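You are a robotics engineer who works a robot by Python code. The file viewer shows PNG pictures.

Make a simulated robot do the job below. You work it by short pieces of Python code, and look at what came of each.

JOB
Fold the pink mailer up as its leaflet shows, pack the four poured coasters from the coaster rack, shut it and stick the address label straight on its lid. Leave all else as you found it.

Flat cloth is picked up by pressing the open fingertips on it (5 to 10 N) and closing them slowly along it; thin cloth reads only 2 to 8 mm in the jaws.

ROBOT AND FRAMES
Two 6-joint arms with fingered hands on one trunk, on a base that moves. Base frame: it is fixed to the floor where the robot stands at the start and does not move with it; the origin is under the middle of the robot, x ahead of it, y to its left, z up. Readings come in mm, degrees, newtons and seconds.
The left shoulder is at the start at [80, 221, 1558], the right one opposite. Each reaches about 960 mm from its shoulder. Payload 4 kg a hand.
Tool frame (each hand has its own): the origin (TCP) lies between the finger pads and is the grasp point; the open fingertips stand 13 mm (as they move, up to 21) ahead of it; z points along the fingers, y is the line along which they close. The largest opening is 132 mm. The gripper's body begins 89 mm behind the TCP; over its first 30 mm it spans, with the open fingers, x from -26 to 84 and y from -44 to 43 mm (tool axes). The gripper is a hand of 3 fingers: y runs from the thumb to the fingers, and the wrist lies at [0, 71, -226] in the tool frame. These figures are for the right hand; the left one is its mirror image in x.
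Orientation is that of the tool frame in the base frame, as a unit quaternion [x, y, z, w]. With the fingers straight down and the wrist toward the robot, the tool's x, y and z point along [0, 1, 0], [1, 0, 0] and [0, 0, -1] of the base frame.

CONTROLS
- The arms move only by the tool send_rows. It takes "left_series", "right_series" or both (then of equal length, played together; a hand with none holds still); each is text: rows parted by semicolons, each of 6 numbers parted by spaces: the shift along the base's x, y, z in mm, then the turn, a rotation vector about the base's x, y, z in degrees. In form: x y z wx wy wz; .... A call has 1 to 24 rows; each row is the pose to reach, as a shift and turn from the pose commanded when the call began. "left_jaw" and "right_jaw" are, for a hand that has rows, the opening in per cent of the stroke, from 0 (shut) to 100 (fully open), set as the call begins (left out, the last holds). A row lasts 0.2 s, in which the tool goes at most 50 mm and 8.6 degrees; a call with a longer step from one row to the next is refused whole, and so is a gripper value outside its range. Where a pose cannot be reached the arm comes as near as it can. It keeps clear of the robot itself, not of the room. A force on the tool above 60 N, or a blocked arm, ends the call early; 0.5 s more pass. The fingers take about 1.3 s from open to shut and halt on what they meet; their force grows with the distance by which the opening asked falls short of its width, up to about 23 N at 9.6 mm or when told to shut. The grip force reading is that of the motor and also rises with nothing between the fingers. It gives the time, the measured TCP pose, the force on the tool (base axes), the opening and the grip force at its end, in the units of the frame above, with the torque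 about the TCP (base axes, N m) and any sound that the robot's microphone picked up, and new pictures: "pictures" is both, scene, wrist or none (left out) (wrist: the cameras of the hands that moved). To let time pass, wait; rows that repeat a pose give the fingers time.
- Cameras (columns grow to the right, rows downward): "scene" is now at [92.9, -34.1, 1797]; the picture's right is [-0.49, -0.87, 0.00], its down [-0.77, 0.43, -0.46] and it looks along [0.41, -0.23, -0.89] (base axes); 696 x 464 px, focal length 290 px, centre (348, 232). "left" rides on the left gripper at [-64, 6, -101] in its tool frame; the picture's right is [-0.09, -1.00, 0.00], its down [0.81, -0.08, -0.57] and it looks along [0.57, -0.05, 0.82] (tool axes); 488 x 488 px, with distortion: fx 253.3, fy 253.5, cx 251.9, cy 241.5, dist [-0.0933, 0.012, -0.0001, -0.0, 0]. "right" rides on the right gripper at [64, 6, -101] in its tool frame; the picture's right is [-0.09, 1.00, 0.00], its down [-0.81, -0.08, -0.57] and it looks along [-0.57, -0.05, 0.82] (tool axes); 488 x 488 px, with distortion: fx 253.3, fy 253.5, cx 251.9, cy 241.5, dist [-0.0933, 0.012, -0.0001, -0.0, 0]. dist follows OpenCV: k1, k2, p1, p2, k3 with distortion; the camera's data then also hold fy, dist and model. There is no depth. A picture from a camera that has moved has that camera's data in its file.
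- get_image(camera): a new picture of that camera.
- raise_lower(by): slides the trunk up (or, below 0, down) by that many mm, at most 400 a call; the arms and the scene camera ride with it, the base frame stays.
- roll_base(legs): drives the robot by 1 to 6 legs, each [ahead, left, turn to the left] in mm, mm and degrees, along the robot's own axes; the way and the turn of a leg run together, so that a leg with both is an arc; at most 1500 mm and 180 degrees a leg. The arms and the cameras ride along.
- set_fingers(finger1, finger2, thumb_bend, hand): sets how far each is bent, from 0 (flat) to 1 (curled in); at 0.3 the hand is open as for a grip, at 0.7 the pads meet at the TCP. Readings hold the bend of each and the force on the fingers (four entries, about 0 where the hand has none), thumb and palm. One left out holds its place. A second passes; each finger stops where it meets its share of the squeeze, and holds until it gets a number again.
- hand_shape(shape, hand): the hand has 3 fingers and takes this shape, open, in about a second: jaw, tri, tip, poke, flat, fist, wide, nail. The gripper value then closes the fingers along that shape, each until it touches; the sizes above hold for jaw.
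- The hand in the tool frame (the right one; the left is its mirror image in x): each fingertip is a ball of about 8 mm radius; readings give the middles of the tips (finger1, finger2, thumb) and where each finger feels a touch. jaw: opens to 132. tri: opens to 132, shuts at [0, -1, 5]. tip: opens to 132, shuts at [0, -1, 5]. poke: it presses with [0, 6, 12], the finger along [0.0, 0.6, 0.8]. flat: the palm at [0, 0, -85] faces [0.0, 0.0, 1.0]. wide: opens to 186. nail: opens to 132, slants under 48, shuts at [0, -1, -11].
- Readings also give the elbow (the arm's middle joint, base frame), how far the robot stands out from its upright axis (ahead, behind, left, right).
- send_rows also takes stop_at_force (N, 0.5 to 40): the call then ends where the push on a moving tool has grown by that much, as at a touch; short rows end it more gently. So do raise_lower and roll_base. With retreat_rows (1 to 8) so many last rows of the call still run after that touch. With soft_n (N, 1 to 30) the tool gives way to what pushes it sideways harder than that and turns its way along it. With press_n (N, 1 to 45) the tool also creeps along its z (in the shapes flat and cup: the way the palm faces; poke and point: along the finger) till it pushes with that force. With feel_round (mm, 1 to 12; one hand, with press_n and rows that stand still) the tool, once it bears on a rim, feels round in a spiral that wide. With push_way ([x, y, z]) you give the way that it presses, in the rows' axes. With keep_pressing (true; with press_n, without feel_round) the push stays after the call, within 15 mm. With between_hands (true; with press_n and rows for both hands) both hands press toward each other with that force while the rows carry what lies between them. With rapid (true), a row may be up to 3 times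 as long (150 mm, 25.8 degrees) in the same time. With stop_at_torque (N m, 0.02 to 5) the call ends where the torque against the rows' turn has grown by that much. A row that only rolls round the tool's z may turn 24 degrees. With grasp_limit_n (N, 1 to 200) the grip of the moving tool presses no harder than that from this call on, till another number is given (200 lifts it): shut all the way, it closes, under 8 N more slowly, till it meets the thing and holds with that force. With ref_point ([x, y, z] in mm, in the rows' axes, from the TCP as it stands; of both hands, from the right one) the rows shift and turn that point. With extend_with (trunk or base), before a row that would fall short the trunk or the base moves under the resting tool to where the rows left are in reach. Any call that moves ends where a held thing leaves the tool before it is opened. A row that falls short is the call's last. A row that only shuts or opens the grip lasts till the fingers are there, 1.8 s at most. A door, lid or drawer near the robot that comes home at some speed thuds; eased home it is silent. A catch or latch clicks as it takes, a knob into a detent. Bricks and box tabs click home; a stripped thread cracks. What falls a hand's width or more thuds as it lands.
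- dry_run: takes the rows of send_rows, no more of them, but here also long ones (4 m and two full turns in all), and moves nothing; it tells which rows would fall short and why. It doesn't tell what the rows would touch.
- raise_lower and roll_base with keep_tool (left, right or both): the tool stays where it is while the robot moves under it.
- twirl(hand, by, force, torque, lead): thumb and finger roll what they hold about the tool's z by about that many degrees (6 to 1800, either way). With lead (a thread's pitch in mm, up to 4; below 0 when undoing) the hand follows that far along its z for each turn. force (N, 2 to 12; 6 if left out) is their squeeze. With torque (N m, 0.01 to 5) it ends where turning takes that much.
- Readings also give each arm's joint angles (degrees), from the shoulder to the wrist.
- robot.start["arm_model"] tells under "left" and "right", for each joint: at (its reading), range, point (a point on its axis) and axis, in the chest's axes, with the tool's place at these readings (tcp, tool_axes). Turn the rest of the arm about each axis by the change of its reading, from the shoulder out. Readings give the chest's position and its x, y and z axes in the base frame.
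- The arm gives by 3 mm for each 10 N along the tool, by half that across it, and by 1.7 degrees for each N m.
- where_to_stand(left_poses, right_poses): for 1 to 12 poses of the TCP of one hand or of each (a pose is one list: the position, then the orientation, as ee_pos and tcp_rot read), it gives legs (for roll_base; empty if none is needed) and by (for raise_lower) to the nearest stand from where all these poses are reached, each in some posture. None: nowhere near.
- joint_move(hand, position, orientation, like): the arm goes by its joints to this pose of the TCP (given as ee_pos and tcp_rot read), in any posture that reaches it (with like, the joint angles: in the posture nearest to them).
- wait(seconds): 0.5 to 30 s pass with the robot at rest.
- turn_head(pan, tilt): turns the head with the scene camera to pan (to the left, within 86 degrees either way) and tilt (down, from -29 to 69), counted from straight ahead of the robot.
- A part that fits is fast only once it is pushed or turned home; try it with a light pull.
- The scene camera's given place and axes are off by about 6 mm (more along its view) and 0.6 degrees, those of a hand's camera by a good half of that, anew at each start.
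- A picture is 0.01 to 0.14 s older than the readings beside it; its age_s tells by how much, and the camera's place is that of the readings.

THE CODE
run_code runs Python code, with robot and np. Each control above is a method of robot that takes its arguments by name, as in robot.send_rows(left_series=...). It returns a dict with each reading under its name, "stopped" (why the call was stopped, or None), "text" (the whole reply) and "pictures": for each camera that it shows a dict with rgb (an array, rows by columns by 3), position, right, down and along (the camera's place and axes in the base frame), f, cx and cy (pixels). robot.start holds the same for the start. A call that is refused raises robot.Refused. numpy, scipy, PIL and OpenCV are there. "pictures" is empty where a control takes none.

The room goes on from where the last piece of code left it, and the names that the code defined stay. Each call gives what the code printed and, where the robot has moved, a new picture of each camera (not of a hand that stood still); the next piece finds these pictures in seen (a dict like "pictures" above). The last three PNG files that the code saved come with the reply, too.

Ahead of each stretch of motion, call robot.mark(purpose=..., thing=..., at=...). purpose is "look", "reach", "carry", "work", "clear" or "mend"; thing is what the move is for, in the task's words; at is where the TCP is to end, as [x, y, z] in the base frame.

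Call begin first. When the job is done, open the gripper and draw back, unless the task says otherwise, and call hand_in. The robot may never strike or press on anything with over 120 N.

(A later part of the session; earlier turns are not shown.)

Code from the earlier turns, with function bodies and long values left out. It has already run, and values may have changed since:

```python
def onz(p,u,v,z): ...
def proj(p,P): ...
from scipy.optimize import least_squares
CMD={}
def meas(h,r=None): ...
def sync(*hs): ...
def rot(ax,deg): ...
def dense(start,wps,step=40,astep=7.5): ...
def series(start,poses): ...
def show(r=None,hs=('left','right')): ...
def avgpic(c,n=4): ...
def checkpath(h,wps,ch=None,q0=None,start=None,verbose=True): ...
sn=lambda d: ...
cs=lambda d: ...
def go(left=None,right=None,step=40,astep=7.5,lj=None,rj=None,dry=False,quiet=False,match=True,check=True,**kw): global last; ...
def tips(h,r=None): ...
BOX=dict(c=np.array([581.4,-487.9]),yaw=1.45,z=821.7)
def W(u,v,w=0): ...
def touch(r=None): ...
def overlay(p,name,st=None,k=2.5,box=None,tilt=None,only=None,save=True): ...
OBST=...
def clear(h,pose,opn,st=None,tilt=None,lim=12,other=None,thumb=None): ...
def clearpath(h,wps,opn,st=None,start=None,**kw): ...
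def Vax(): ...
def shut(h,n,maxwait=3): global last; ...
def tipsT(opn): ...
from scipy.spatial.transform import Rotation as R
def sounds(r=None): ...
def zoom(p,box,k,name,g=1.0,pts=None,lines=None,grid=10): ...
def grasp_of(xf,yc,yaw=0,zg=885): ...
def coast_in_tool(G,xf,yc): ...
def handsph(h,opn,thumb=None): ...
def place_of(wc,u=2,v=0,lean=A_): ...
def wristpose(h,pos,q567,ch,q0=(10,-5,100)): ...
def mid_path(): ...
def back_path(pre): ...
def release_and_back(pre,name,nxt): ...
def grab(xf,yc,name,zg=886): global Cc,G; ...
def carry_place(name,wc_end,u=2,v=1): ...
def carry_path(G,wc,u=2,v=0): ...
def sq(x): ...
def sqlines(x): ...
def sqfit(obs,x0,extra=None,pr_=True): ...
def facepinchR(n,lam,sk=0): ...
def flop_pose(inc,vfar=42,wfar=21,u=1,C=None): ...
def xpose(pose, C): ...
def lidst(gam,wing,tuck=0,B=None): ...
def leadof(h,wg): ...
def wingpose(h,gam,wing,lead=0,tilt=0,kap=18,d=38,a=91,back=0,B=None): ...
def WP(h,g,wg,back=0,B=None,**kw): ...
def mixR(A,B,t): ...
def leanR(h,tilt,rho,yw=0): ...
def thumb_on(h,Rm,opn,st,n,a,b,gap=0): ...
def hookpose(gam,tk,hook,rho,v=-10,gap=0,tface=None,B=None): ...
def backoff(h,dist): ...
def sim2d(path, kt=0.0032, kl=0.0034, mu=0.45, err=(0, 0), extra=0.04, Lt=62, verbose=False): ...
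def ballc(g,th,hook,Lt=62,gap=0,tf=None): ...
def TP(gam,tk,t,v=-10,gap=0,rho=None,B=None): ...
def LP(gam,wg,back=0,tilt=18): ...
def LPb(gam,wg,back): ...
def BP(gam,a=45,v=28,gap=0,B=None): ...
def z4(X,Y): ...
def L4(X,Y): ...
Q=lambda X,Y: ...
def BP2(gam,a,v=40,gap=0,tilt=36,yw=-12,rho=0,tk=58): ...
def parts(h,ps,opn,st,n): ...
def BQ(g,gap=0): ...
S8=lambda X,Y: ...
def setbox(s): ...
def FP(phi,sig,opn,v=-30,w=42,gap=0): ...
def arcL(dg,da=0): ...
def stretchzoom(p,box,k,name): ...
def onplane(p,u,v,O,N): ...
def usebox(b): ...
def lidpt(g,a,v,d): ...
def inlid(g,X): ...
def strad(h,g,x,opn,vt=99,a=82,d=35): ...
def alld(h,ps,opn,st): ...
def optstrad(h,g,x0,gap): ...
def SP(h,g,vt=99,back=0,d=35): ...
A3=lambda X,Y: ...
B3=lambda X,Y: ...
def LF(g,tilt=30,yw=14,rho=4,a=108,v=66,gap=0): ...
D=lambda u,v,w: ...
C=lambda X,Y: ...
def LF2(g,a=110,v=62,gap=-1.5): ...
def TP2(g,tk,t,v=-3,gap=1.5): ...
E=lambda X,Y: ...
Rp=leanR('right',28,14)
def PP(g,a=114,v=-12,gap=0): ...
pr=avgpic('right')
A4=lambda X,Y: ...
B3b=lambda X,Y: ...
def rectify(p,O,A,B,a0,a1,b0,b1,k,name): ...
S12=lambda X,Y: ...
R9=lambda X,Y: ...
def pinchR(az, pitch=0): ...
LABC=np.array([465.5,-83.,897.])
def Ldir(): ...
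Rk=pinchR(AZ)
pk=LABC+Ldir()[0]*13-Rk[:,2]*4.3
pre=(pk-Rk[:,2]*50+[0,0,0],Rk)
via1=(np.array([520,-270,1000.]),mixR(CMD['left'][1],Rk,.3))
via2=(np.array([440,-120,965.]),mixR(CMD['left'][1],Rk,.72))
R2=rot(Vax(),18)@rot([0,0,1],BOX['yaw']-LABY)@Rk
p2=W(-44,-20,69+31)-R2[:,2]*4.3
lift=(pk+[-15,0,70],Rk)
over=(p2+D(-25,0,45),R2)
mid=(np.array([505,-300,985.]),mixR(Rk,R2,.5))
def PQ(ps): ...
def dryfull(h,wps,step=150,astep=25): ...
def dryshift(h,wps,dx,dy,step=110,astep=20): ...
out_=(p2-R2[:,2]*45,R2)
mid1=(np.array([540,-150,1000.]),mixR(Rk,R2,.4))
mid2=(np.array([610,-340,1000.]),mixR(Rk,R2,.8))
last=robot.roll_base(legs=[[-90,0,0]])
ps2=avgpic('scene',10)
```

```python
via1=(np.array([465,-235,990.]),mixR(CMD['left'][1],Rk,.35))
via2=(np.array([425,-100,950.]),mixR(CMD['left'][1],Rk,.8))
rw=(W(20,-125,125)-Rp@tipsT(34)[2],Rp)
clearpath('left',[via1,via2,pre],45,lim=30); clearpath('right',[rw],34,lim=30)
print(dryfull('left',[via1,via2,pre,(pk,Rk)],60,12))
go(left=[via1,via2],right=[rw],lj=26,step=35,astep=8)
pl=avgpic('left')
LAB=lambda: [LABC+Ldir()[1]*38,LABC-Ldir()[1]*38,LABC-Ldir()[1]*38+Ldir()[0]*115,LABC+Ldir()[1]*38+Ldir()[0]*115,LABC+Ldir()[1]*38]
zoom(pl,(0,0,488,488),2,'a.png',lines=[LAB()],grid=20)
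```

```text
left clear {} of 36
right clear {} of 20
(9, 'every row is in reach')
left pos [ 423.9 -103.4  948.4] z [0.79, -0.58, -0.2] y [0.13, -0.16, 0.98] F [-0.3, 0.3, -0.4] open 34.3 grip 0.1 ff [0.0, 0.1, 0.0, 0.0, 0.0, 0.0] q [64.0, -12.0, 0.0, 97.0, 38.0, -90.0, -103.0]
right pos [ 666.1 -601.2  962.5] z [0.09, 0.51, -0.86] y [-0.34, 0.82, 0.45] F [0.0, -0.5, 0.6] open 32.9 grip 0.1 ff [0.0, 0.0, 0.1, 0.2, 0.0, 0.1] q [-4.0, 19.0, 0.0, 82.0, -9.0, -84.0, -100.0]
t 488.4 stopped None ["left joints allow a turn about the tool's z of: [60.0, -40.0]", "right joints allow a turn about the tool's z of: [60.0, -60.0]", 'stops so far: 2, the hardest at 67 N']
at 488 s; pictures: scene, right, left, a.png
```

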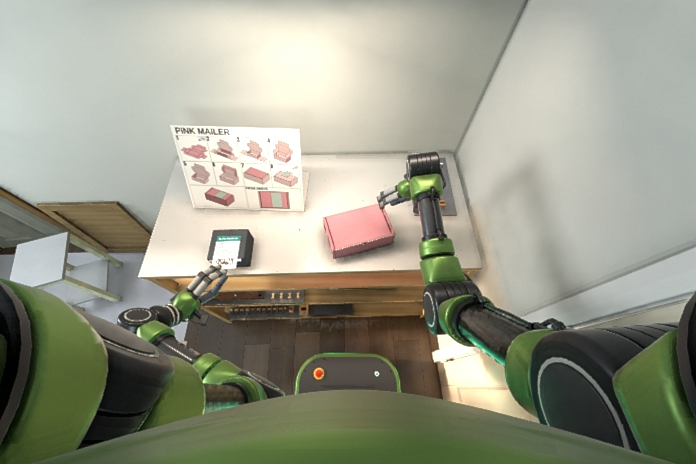

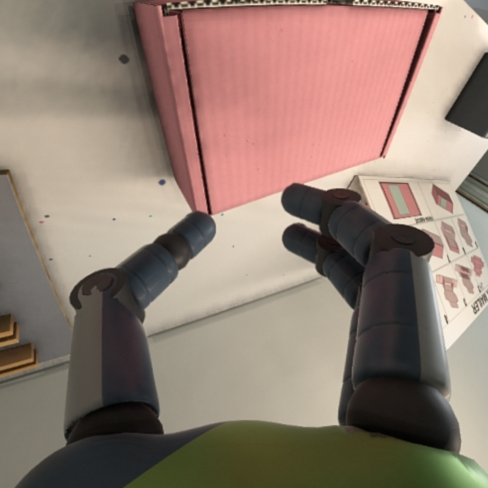

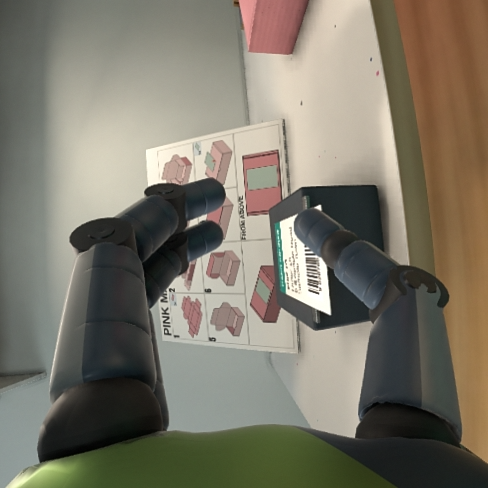

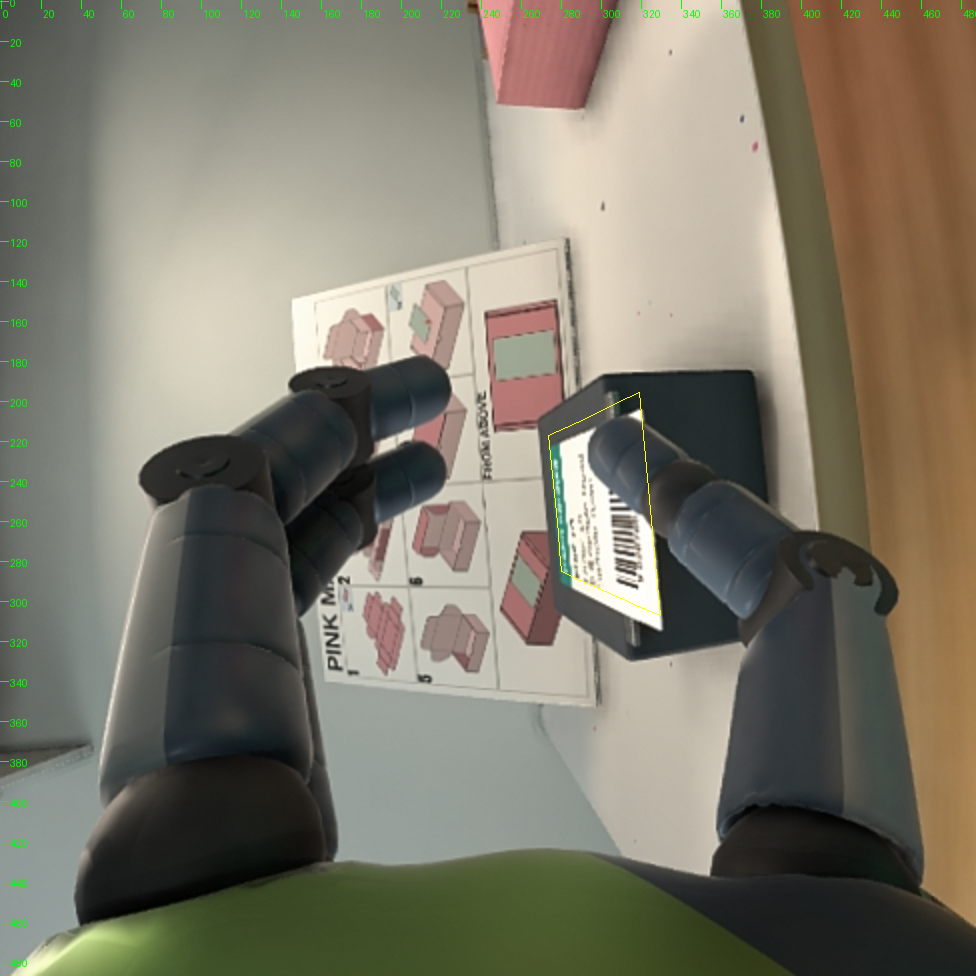

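```python
zoom(pl,(260,180,350,330),7,'a.png',g=.8,grid=10)
prw=avgpic('right'); overlay(prw,'b.png',k=3,box=(120,0,460,230),only=['F','lid','oL','oR'])
```

```text
at 488 s; pictures: a.png, b.png
```

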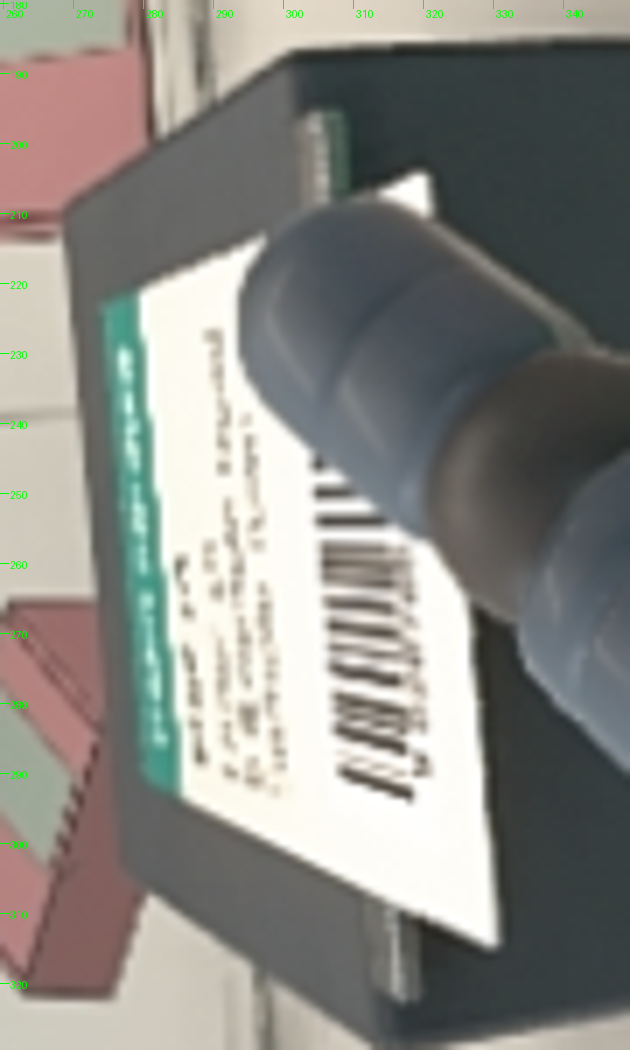

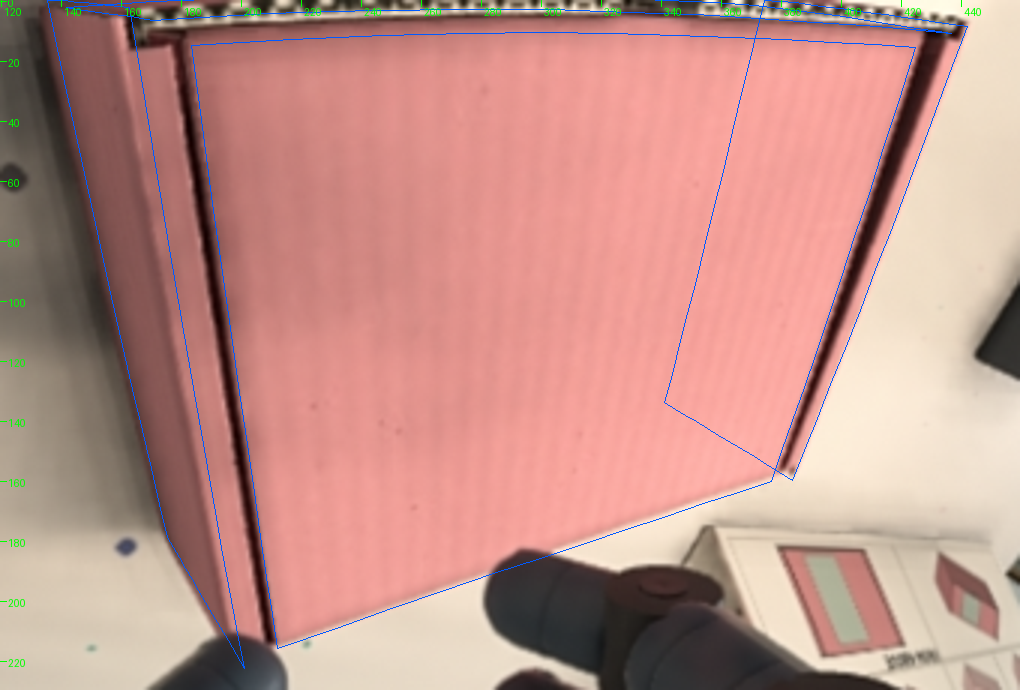

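```python
Z7=lambda X,Y:(260+X/7-.5,180+Y/7-.5)
cl={'NR':Z7(428,171),'NL':Z7(500,948),'FR':Z7(100,305),'FL':Z7(143,778)}
def labcorn(x,Wd=76,Ln=115):
    a=np.array([cs(x[3]),sn(x[3]),0]);b=np.array([-sn(x[3]),cs(x[3]),0]);c=np.array(x[:3])
    return {'NL':c+b*Wd/2,'NR':c-b*Wd/2,'FL':c+a*Ln+b*Wd/2,'FR':c+a*Ln-b*Wd/2}
def f(x):
    C_=labcorn(x); return np.concatenate([proj(pl,C_[k])[0]-cl[k] for k in cl])
so=least_squares(f,[465,-80,897,1]); print(so.x.round(1),so.fun.round(1))
def f2(x):
    C_=labcorn(x[:4],x[4],x[5]); return np.concatenate([proj(pl,C_[k])[0]-cl[k] for k in cl]+[[ (x[2]-896)/2]])
so2=least_squares(f2,[465,-80,897,1,76,115]); print(so2.x.round(1),so2.fun.round(1))
for nm,XY in (('barR front',(335,113)),('barL front',(405,998)),('blockNR',(292,52)),('blockNL',(385,1040))): print(nm,onz(pl,*Z7(*XY),so.x[2]-1).round(1))
```

```text
[465.3 -77.6 896.9   1.3] [-0.7 -0.3 -0.4  0.5  0.8 -0.2  1.1 -0.1]
[466.5 -77.5 896.    1.4  76.4 119.9] [-0.3 -0.2  0.1  0.3  0.1  0.4  0.3 -0.5 -0. ]
barR front [ 487.8 -125.2  895.9]
barL front [489.4 -27.5 895.9]
blockNR [ 498.  -134.3  895.9]
blockNL [495.8 -20.7 895.9]
at 488 s; pictures: none, as the robot has not moved
```

```python
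LABC=np.array([465.5,-77.6,896.5]); LABY=1.3; AZ=-18
OBST['disp']=([488,-138,820],[606,-19,896])
Rk=pinchR(AZ); pk=LABC+Ldir()[0]*11-Rk[:,2]*4.3
pre=(pk-Rk[:,2]*30,Rk)
via=(pre[0]+[-14,-4,16],mixR(CMD['left'][1],Rk,.7))
R2=rot(Vax(),18)@rot([0,0,1],BOX['yaw']-LABY)@Rk; p2=W(-44,-20,100)-R2[:,2]*4.3
lift=(pk+[-15,0,70],Rk); mid1=(np.array([540,-150,1000.]),mixR(Rk,R2,.4)); mid2=(np.array([610,-340,1000.]),mixR(Rk,R2,.8)); over=(p2+D(-15,0,40),R2)
print(dryfull('left',[via,pre,(pk,Rk),lift,mid1,mid2,over,(p2,R2),(p2-R2[:,2]*45,R2)],70,15))
clearpath('left',[via,pre,(pk,Rk)],34,lim=25)
robot.mark(purpose='reach',thing='address label',at=pk.round().tolist())
go(left=[via,pre],step=15,astep=5)
pl=avgpic('left'); zoom(pl,(160,120,360,360),4,'a.png',lines=[LAB()],grid=20)
```

```text
(16, 'every row is in reach')
left clear {'disp': (2, 'thT', 10)} of 11
left pos [443.6 -67.2 896.3] z [0.95, -0.31, 0.0] y [-0.0, -0.0, 1.0] F [0.0, -0.3, -0.2] open 34.3 grip 0.1 ff [0.1, 0.1, 0.1, 0.0, 0.0, 0.0] q [68.0, -10.0, 0.0, 79.0, 53.0, -73.0, -104.0]
t 490.0 stopped None ["left joints allow a turn about the tool's z of: [50.0, -80.0]", 'stops so far: 2, the hardest at 67 N']
at 490 s; pictures: scene, left, a.png
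```

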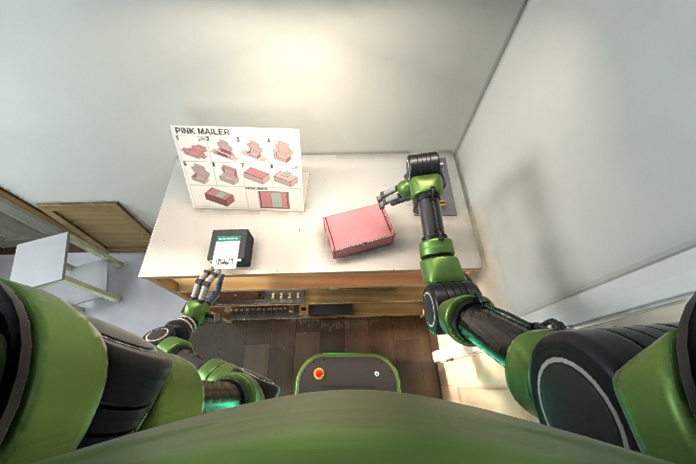

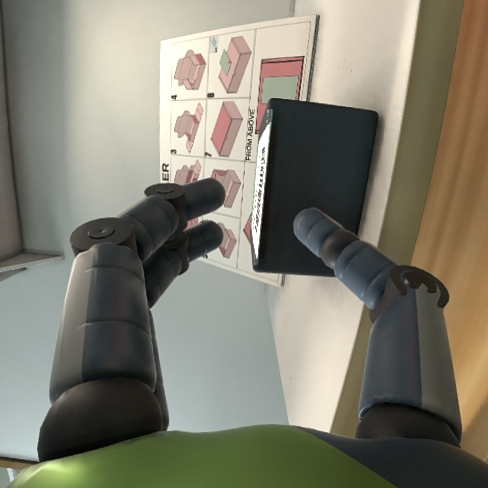

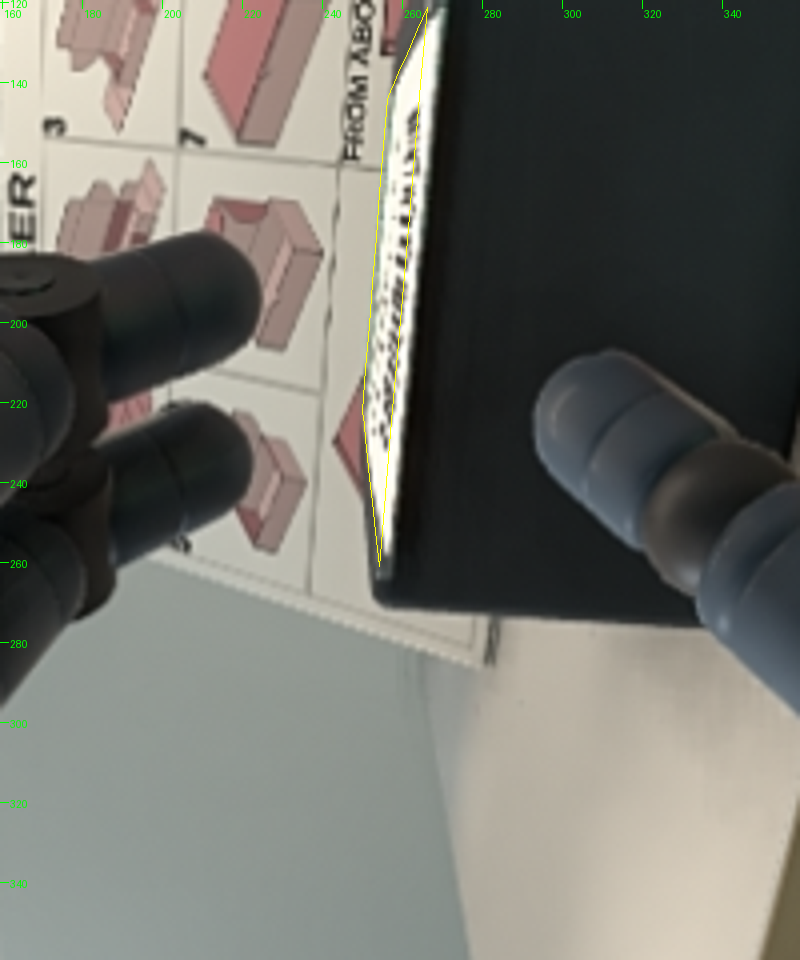

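```python
LABC[2]=895.3; pk=LABC+Ldir()[0]*10.5-Rk[:,2]*4.3+[0,0,.5]
go(left=[(pk,Rk)],lj=18,step=8,quiet=True,check=False); show(hs=['left'])
shut('left',14); touch()
pl=avgpic('left'); zoom(pl,(160,100,360,360),4,'a.png',lines=[LAB()],grid=20)
ps3=avgpic('scene',6); zoom(ps3,(195,215,275,295),11,'b.png',lines=[LAB()])
print(tips('left').round(1))
```

```text
left pos [471.5 -76.6 896.3] z [0.95, -0.31, -0.0] y [-0.0, -0.0, 1.0] F [-0.5, -0.6, -0.3] open 24.1 grip 0.0 ff [0.0, 0.0, 0.0, 0.0, 0.1, 0.0] q [61.0, -10.0, 0.0, 78.0, 54.0, -68.0, -101.0]
t 491.3 stopped None ["left joints allow a turn about the tool's z of: [50.0, -90.0]", 'stops so far: 2, the hardest at 67 N']
left pos [471.3 -77.7 896.9] z [0.95, -0.31, -0.0] y [-0.0, -0.0, 1.0] F [2.3, -0.5, 1.3] open 0.0 grip 13.7 ff [6.8, 5.3, 0.1, 0.0, 7.7, 0.1] q [61.0, -10.0, 0.0, 78.0, 54.0, -68.0, -101.0]
t 493.1 stopped None ["left joints allow a turn about the tool's z of: [50.0, -90.0]", 'stops so far: 2, the hardest at 67 N']
['left_touch: [[-11.4, 0.0, 4.8], [12.5, 0.3, 4.0], [0.1, -0.6, 2.0]]']
[[472.4 -90.3 901.4]
 [478.8 -67.3 902.3]
 [474.2 -78.2 889.2]]
at 493 s; pictures: scene, left, a.png, b.png
```

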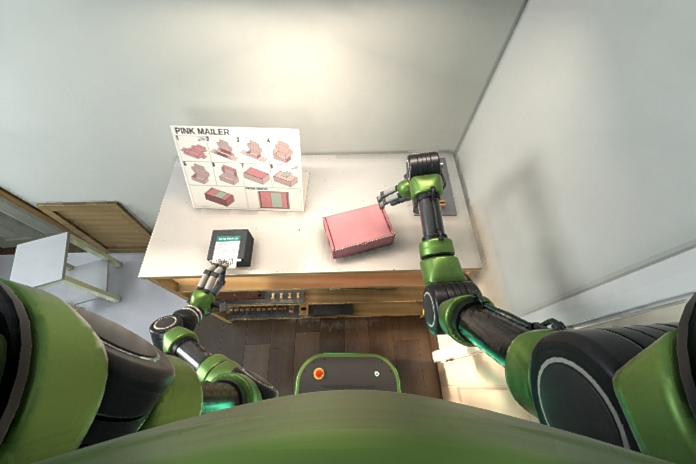

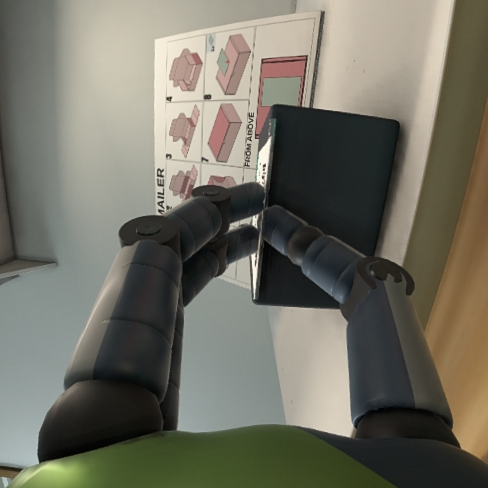

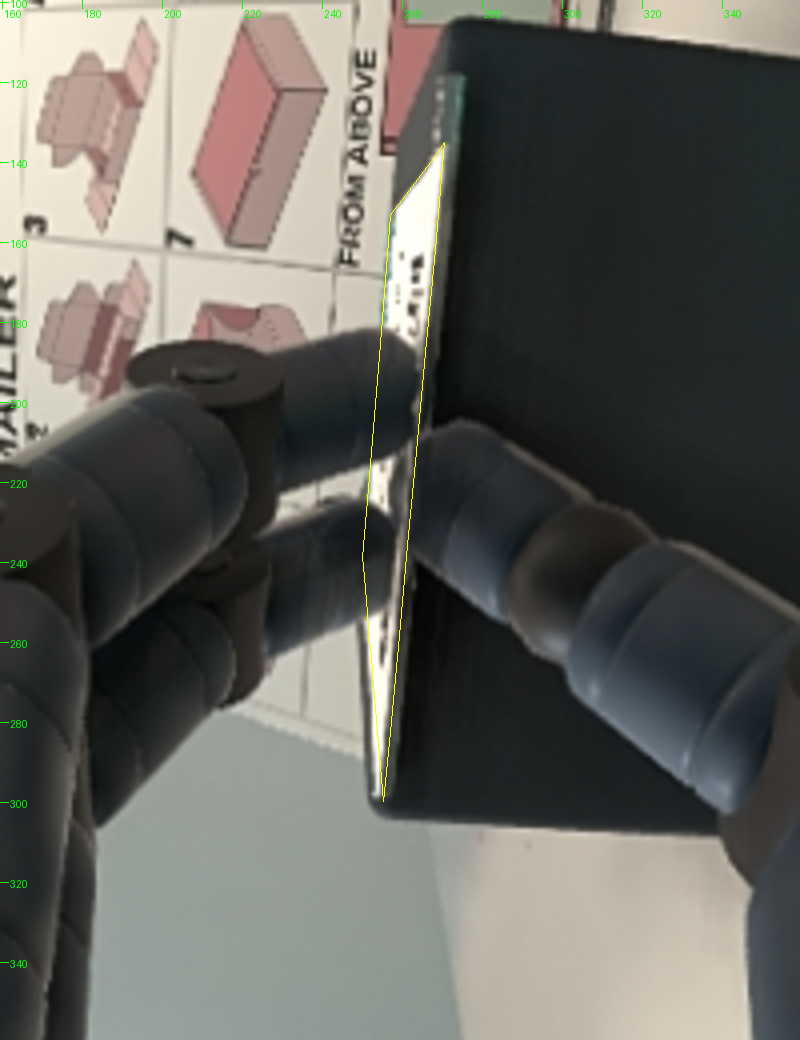

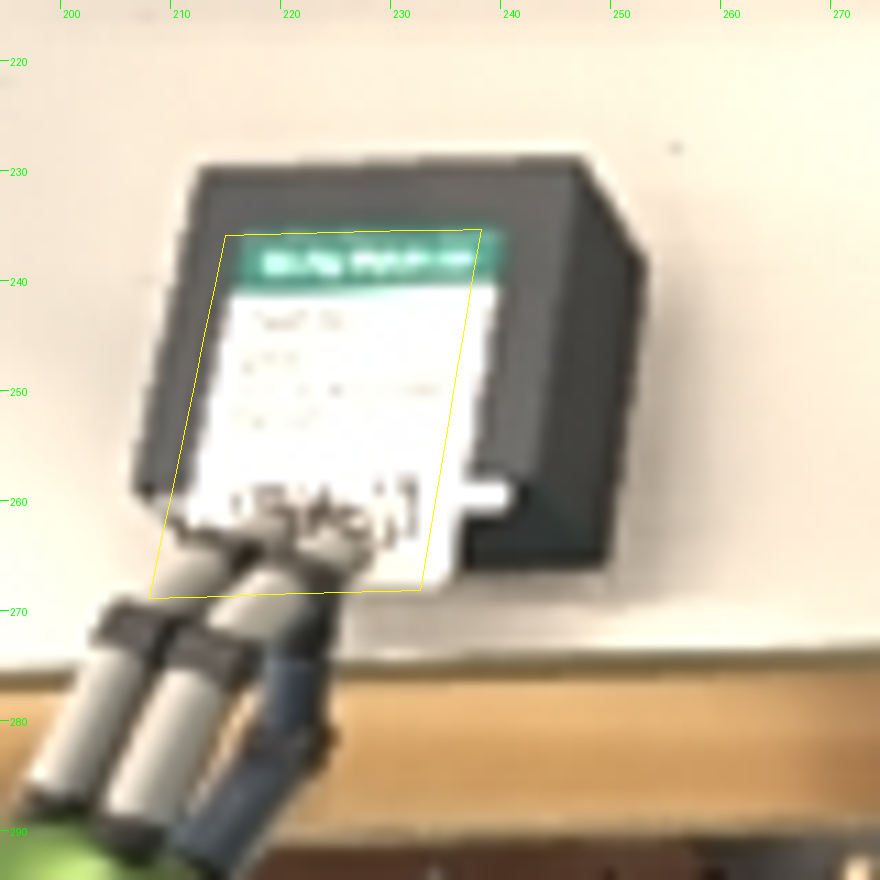

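```python
a_=Ldir()[0]
robot.mark(purpose='work',thing='address label',at=(pk-a_*28+[0,0,24]).round().tolist())
try:
    go(left=[(pk-a_*12+[0,0,6],Rk),(pk-a_*28+[0,0,24],Rk)],step=4,stop_at_force=8,quiet=True,check=False)
except RuntimeError as e: print(e)
show(hs=['left']); touch(); print(sounds())
pl=avgpic('left'); zoom(pl,(160,60,400,360),3,'a.png',grid=20)
ps3=avgpic('scene',6); zoom(ps3,(195,215,275,295),11,'b.png')
```

```text
left pos [442.2 -77.6 920.2] z [0.95, -0.31, -0.0] y [0.0, -0.0, 1.0] F [-0.2, -0.7, 0.2] open 0.0 grip 14.9 ff [6.3, 5.7, 0.1, 0.0, 12.0, 0.0] q [67.0, -13.0, 0.0, 86.0, 52.0, -75.0, -101.0]
t 495.9 stopped None ["left joints allow a turn about the tool's z of: [50.0, -70.0]", 'stops so far: 2, the hardest at 67 N']
['left_touch: [[-12.0, -0.8, 5.6], [12.4, -1.0, 4.4], [-0.1, -1.7, 4.2]]']
[]
at 496 s; pictures: scene, left, a.png, b.png
```

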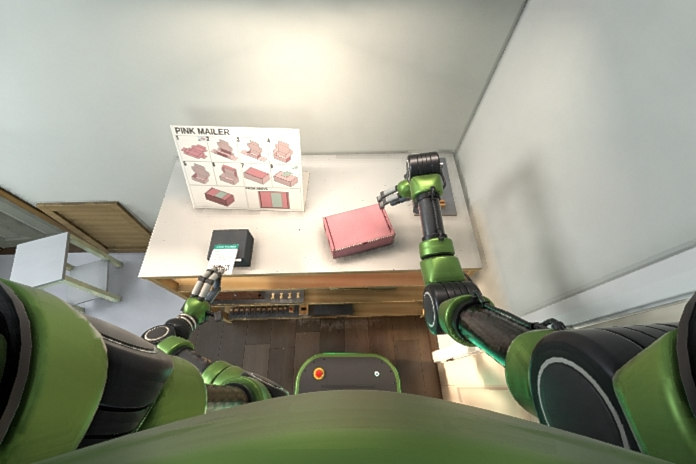

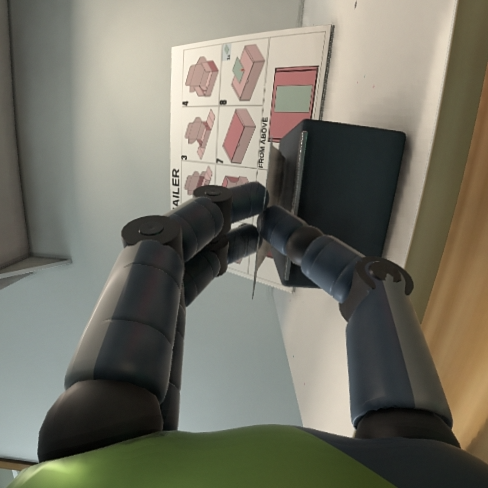

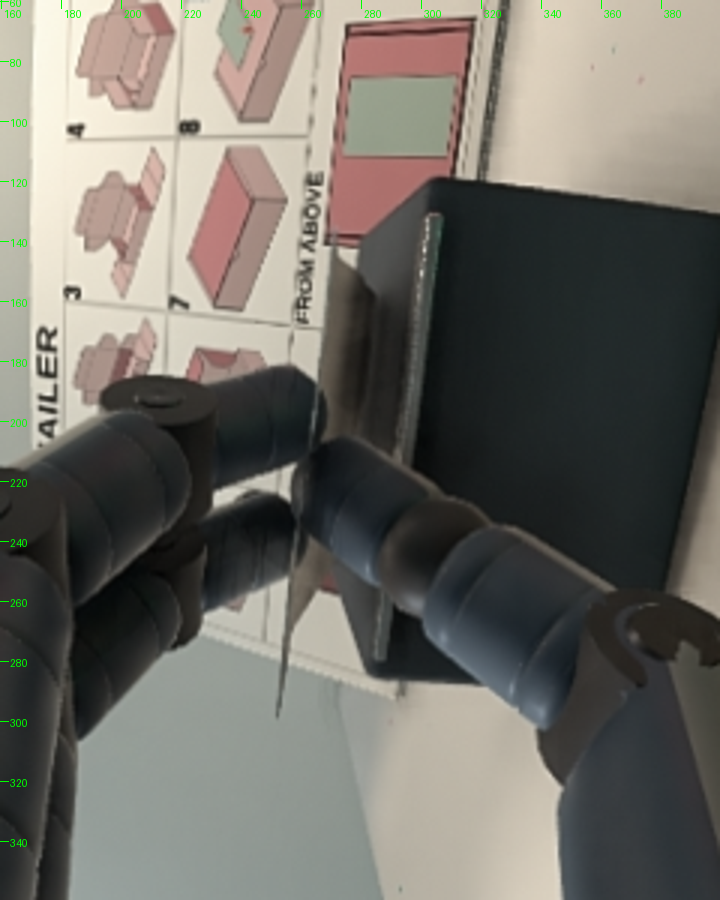

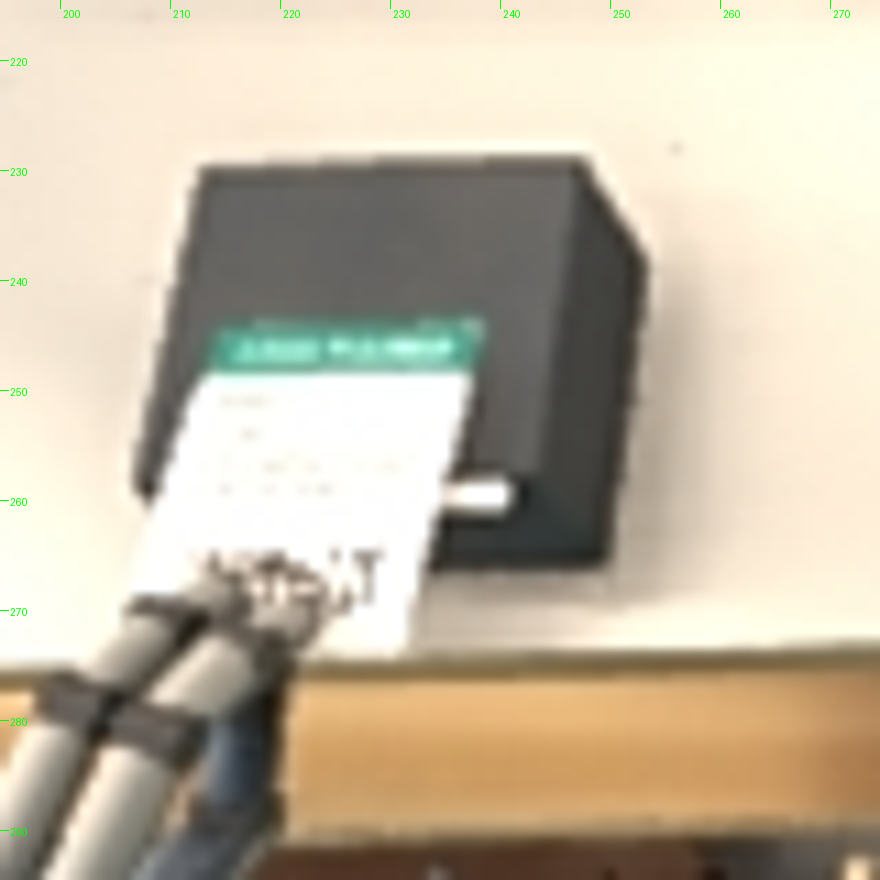

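```python
p0=CMD['left'][0]
Ry=rot([0,0,1],BOX['yaw']-LABY)@Rk
lift=(p0+[6,-6,75],Rk); mid1=(np.array([545,-160,1010.]),mixR(Rk,Ry,.3)); mid2=(np.array([610,-340,1010.]),mixR(Rk,Ry,.8))
hov=(W(-50,-20,175)-Ry[:,2]*4.3,Ry)
print(dryfull('left',[lift,mid1,mid2,hov],70,15)); checkpath('left',[lift,mid1,mid2,hov])
print(clear('left',hov,0,other=(CMD['right'],34),lim=80))
```

```text
(10, 'every row is in reach')
left worst 0.0 end q [-50.  -3.   0.  89. -42. -55.  62.] min [-50. -22.   0.  89. -42. -81. -94.] max [ 65.  -3.   0. 108.  51. -37.  62.]
{'F': (67, 'th1'), 'lid': (72, 'th1'), 'tuck': (73, 'th1'), 'other': (49, 'f1T')}
at 496 s; pictures: scene
```

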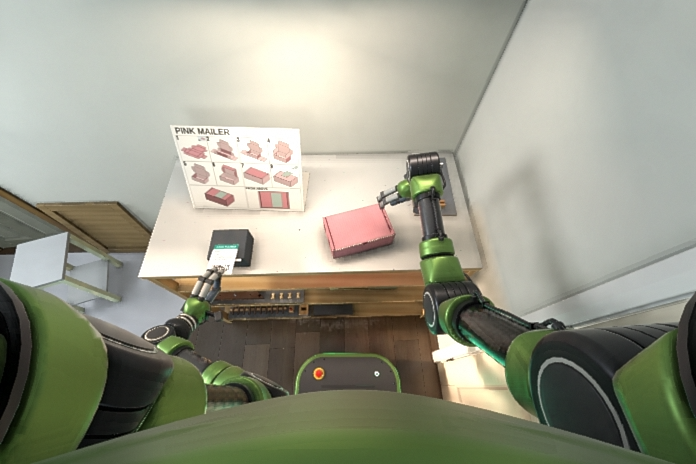

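```python
mid2=(np.array([590,-385,1008.]),mixR(Rk,Ry,.9))
robot.mark(purpose='carry',thing='address label',at=W(-48,-20,100).round().tolist())
go(left=[lift+(18,),mid1,mid2],step=30,astep=6,quiet=True); show(hs=['left']); touch()
pl=avgpic('left'); pr=avgpic('right'); ps3=avgpic('scene',6)
zoom(pl,(160,60,400,360),3,'a.png',grid=20); zoom(pr,(288,0,488,300),3,'b.png',grid=20); zoom(ps3,(280,175,400,275),8,'c.png')
```

```text
Traceback (most recent call last):
  File "code299", line 3, in <module>
    go(left=[lift+(18,),mid1,mid2],step=30,astep=6,quiet=True); show(hs=['left']); touch()
    ~~^^^^^^^^^^^^^^^^^^^^^^^^^^^^^^^^^^^^^^^^^^^^^^^^^^^^^^^^
  File "code8", line 14, in go
    if 'short' in tx: raise RuntimeError('dry run: '+tx)
                      ^^^^^^^^^^^^^^^^^^^^^^^^^^^^^^^^^^
RuntimeError: dry run: left hand would fall short: row 13, 14, 15, 16, 17, 18 (row 13: the arm would meet the robot's body; short by 31.0 mm and 1.0 degrees; another posture of the arm reaches the last pose; with extend_with the robot looks for a place from which the rows are in reach)
left fingertips at the last pose, as now bent (base frame): [[592.0, -398.0, 1013.0], [594.0, -374.0, 1013.0], [591.0, -386.0, 1001.0]]
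at 496 s; pictures: scene
```

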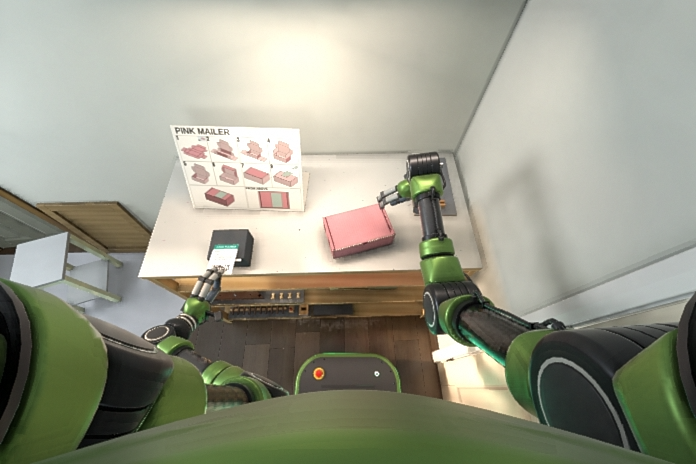

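```python
mid1=(np.array([565,-160,1010.]),mixR(Rk,Ry,.2)); mid1b=(np.array([630,-285,1010.]),mixR(Rk,Ry,.5)); mid2=(np.array([610,-400,1008.]),mixR(Rk,Ry,.85))
print(dryfull('left',[lift,mid1,mid1b,mid2,(hov[0]+D(0,25,0),Ry)],30,8))
go(left=[lift+(18,),mid1,mid1b,mid2],step=30,astep=6,quiet=True); show(hs=['left']); touch()
pl=avgpic('left'); pr=avgpic('right'); ps3=avgpic('scene',6)
zoom(pl,(160,60,400,360),3,'a.png',grid=20); zoom(pr,(288,0,488,300),3,'b.png',grid=20); zoom(ps3,(280,175,400,275),8,'c.png')
```

```text
(22, 'every row is in reach')
left pos [ 608.3 -402.7 1007.5] z [1.0, -0.1, 0.0] y [-0.0, -0.0, 1.0] F [-1.3, -0.4, 1.2] open 0.0 grip 14.4 ff [6.3, 6.1, 0.0, 0.0, 11.6, 0.0] q [-26.0, -13.0, 0.0, 101.0, -25.0, -42.0, 32.0]
t 500.2 stopped None ["left joints allow a turn about the tool's z of: [180.0, -140.0]", 'stops so far: 2, the hardest at 67 N']
['left_touch: [[-11.8, -1.2, 4.9], [13.1, -0.7, 3.6], [-0.5, -0.2, 3.8]]']
at 500 s; pictures: scene, left, a.png, b.png, c.png
```

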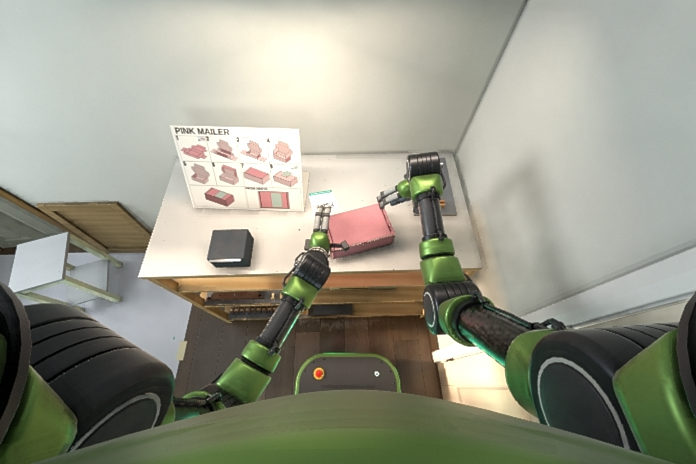

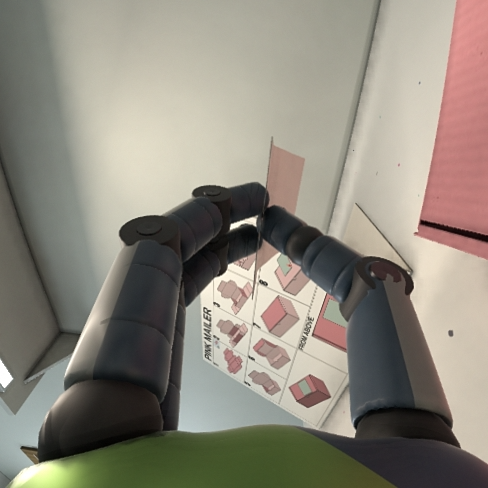

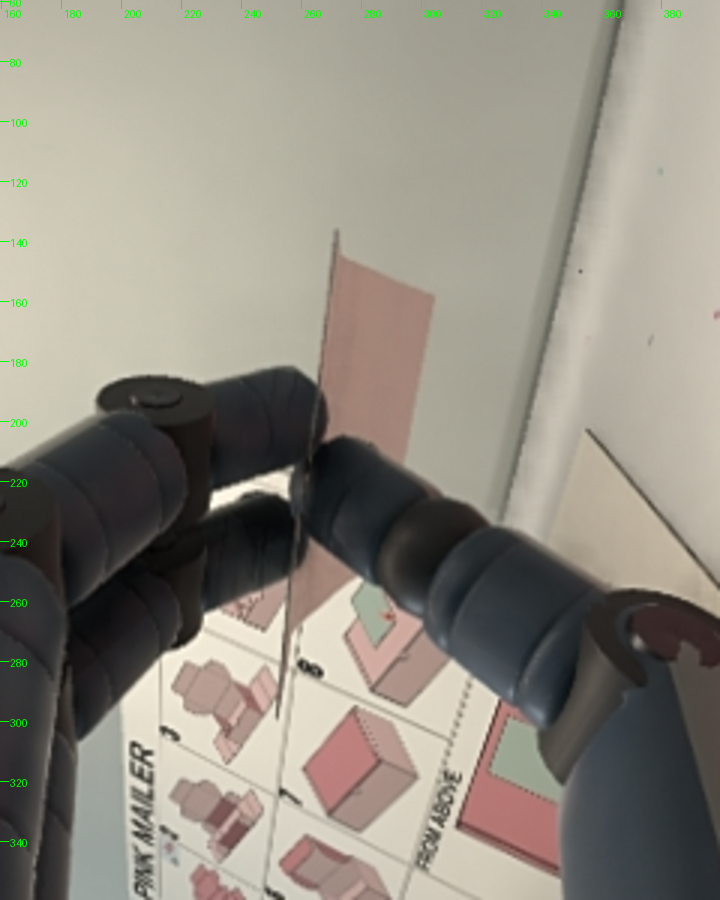

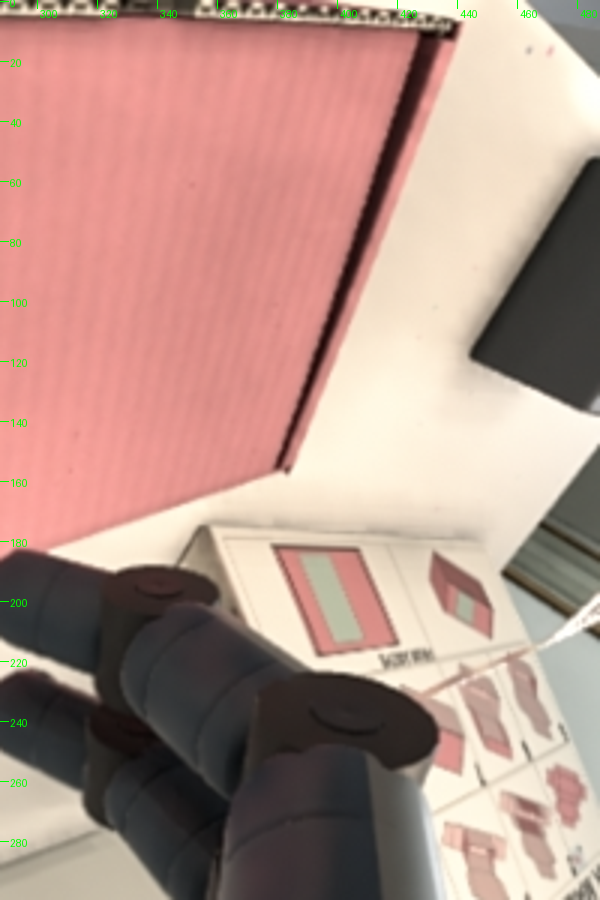

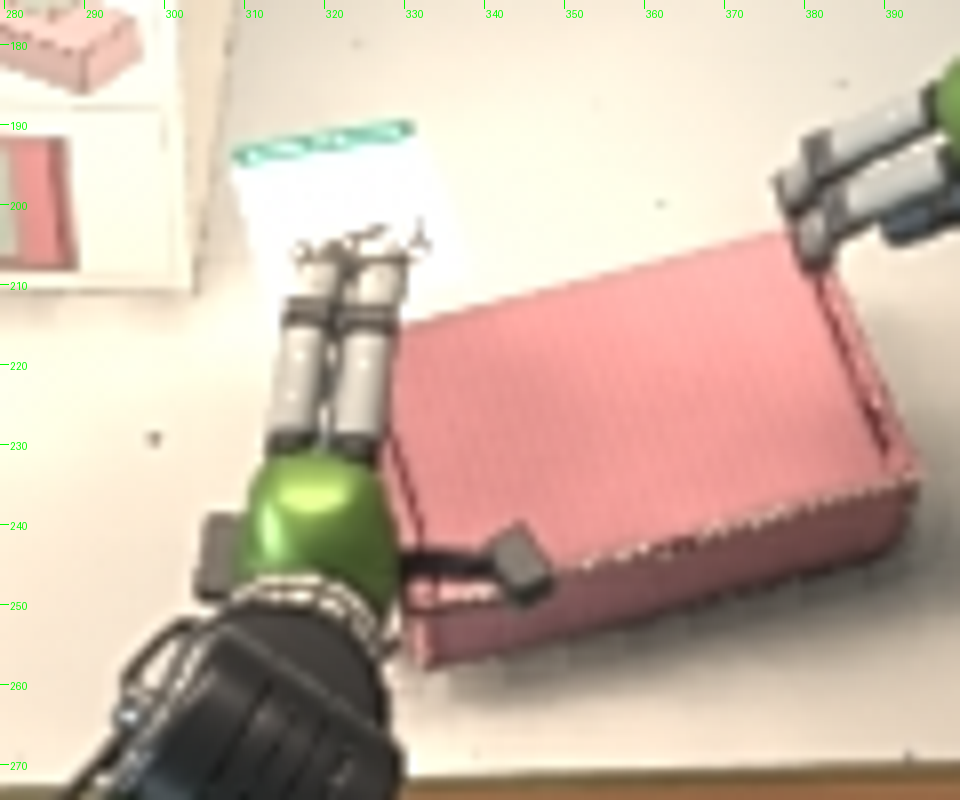

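```python
zoom(pl,(240,125,320,310),5,'a.png',grid=10); zoom(pr,(410,185,488,245),12,'b.png',grid=10)
Z3=lambda X,Y:(160+X/3-.5,60+Y/3-.5)
pm,Rm=meas('left')
def labpts(x,pose):
    # x: near-edge centre in tool frame(3), yaw,pitch,roll rel. to nominal, L1, bend
    p,Rm=pose; B0=Rk.T@np.stack([Ldir()[0],Ldir()[1],[0,0,1.]],1)   # label axes in the tool frame at the pinch
    Bm=Rm@B0@R.from_euler('ZYX',x[3:6],degrees=True).as_matrix(); c=p+Rm@np.array(x[:3])
    a,b,n=Bm.T; h=c+a*x[6]; a2=cs(x[7])*a-sn(x[7])*n; f=h+a2*(115-x[6])
    return {'NL':c+38*b,'NR':c-38*b,'HL':h+38*b,'HR':h-38*b,'FL':f+38*b,'FR':f-38*b,'N':c,'H':h,'F':f,'a':a,'b':b,'n':n,'a2':a2}
c0=Rk.T@(LABC-np.array([471.3,-77.7,896.9]))
ob=[(pl,'NR',Z3(337,230),1),(pl,'NL',Z3(278,718),1),(pl,'HR',Z3(339,254),1),(pl,'HL',Z3(291,633),.5),(pl,'FR',Z3(434,295),1)]
def f(x):
    Q_=labpts(x,(pm,Rm)); r=[(proj(p,Q_[k])[0]-uv)*w for p,k,uv,w in ob]
    return np.concatenate(r+[(x[:3]-c0)/[3,1,3],[x[3]/5,x[4]/10,x[5]/3]])
so=least_squares(f,list(c0)+[0,0,0,35,22]); XL=so.x; print(c0.round(1),XL.round(1),so.fun.round(1))
Q_=labpts(XL,(pm,Rm)); print({k:v.round(1).tolist() for k,v in Q_.items()})
poly=lambda Q_:[[Q_[k] for k in ('NL','NR','HR','FR','FL','HL','NL')],[Q_['HL'],Q_['HR']]]
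zoom(ps3,(295,180,355,225),14,'c.png',lines=poly(Q_)); zoom(pr,(410,185,488,245),12,'b.png',grid=10,lines=poly(Q_))
```

```text
[-1.7 -1.6 -5.5] [-0.8  0.2 -3.5 -0.2  6.   1.6 36.2 20. ] [ 0.5 -0.3  0.4 -0.  -0.2  0.5  0.2  0.4  0.  -0.4  0.3  1.8  0.7 -0.   0.6  0.5]
{'NL': [595.9, -366.3, 1008.8], 'NR': [613.6, -440.2, 1006.6], 'HL': [630.9, -357.8, 1005.1], 'HR': [648.6, -431.7, 1002.9], 'FL': [699.7, -340.3, 970.9], 'FR': [717.4, -414.2, 968.7], 'N': [604.8, -403.2, 1007.7], 'H': [639.8, -394.7, 1004.0], 'F': [708.6, -377.3, 969.8], 'a': [1.0, 0.2, -0.1], 'b': [-0.2, 1.0, 0.0], 'n': [0.1, -0.0, 1.0], 'a2': [0.9, 0.2, -0.4]}
at 500 s; pictures: a.png, c.png, b.png
```

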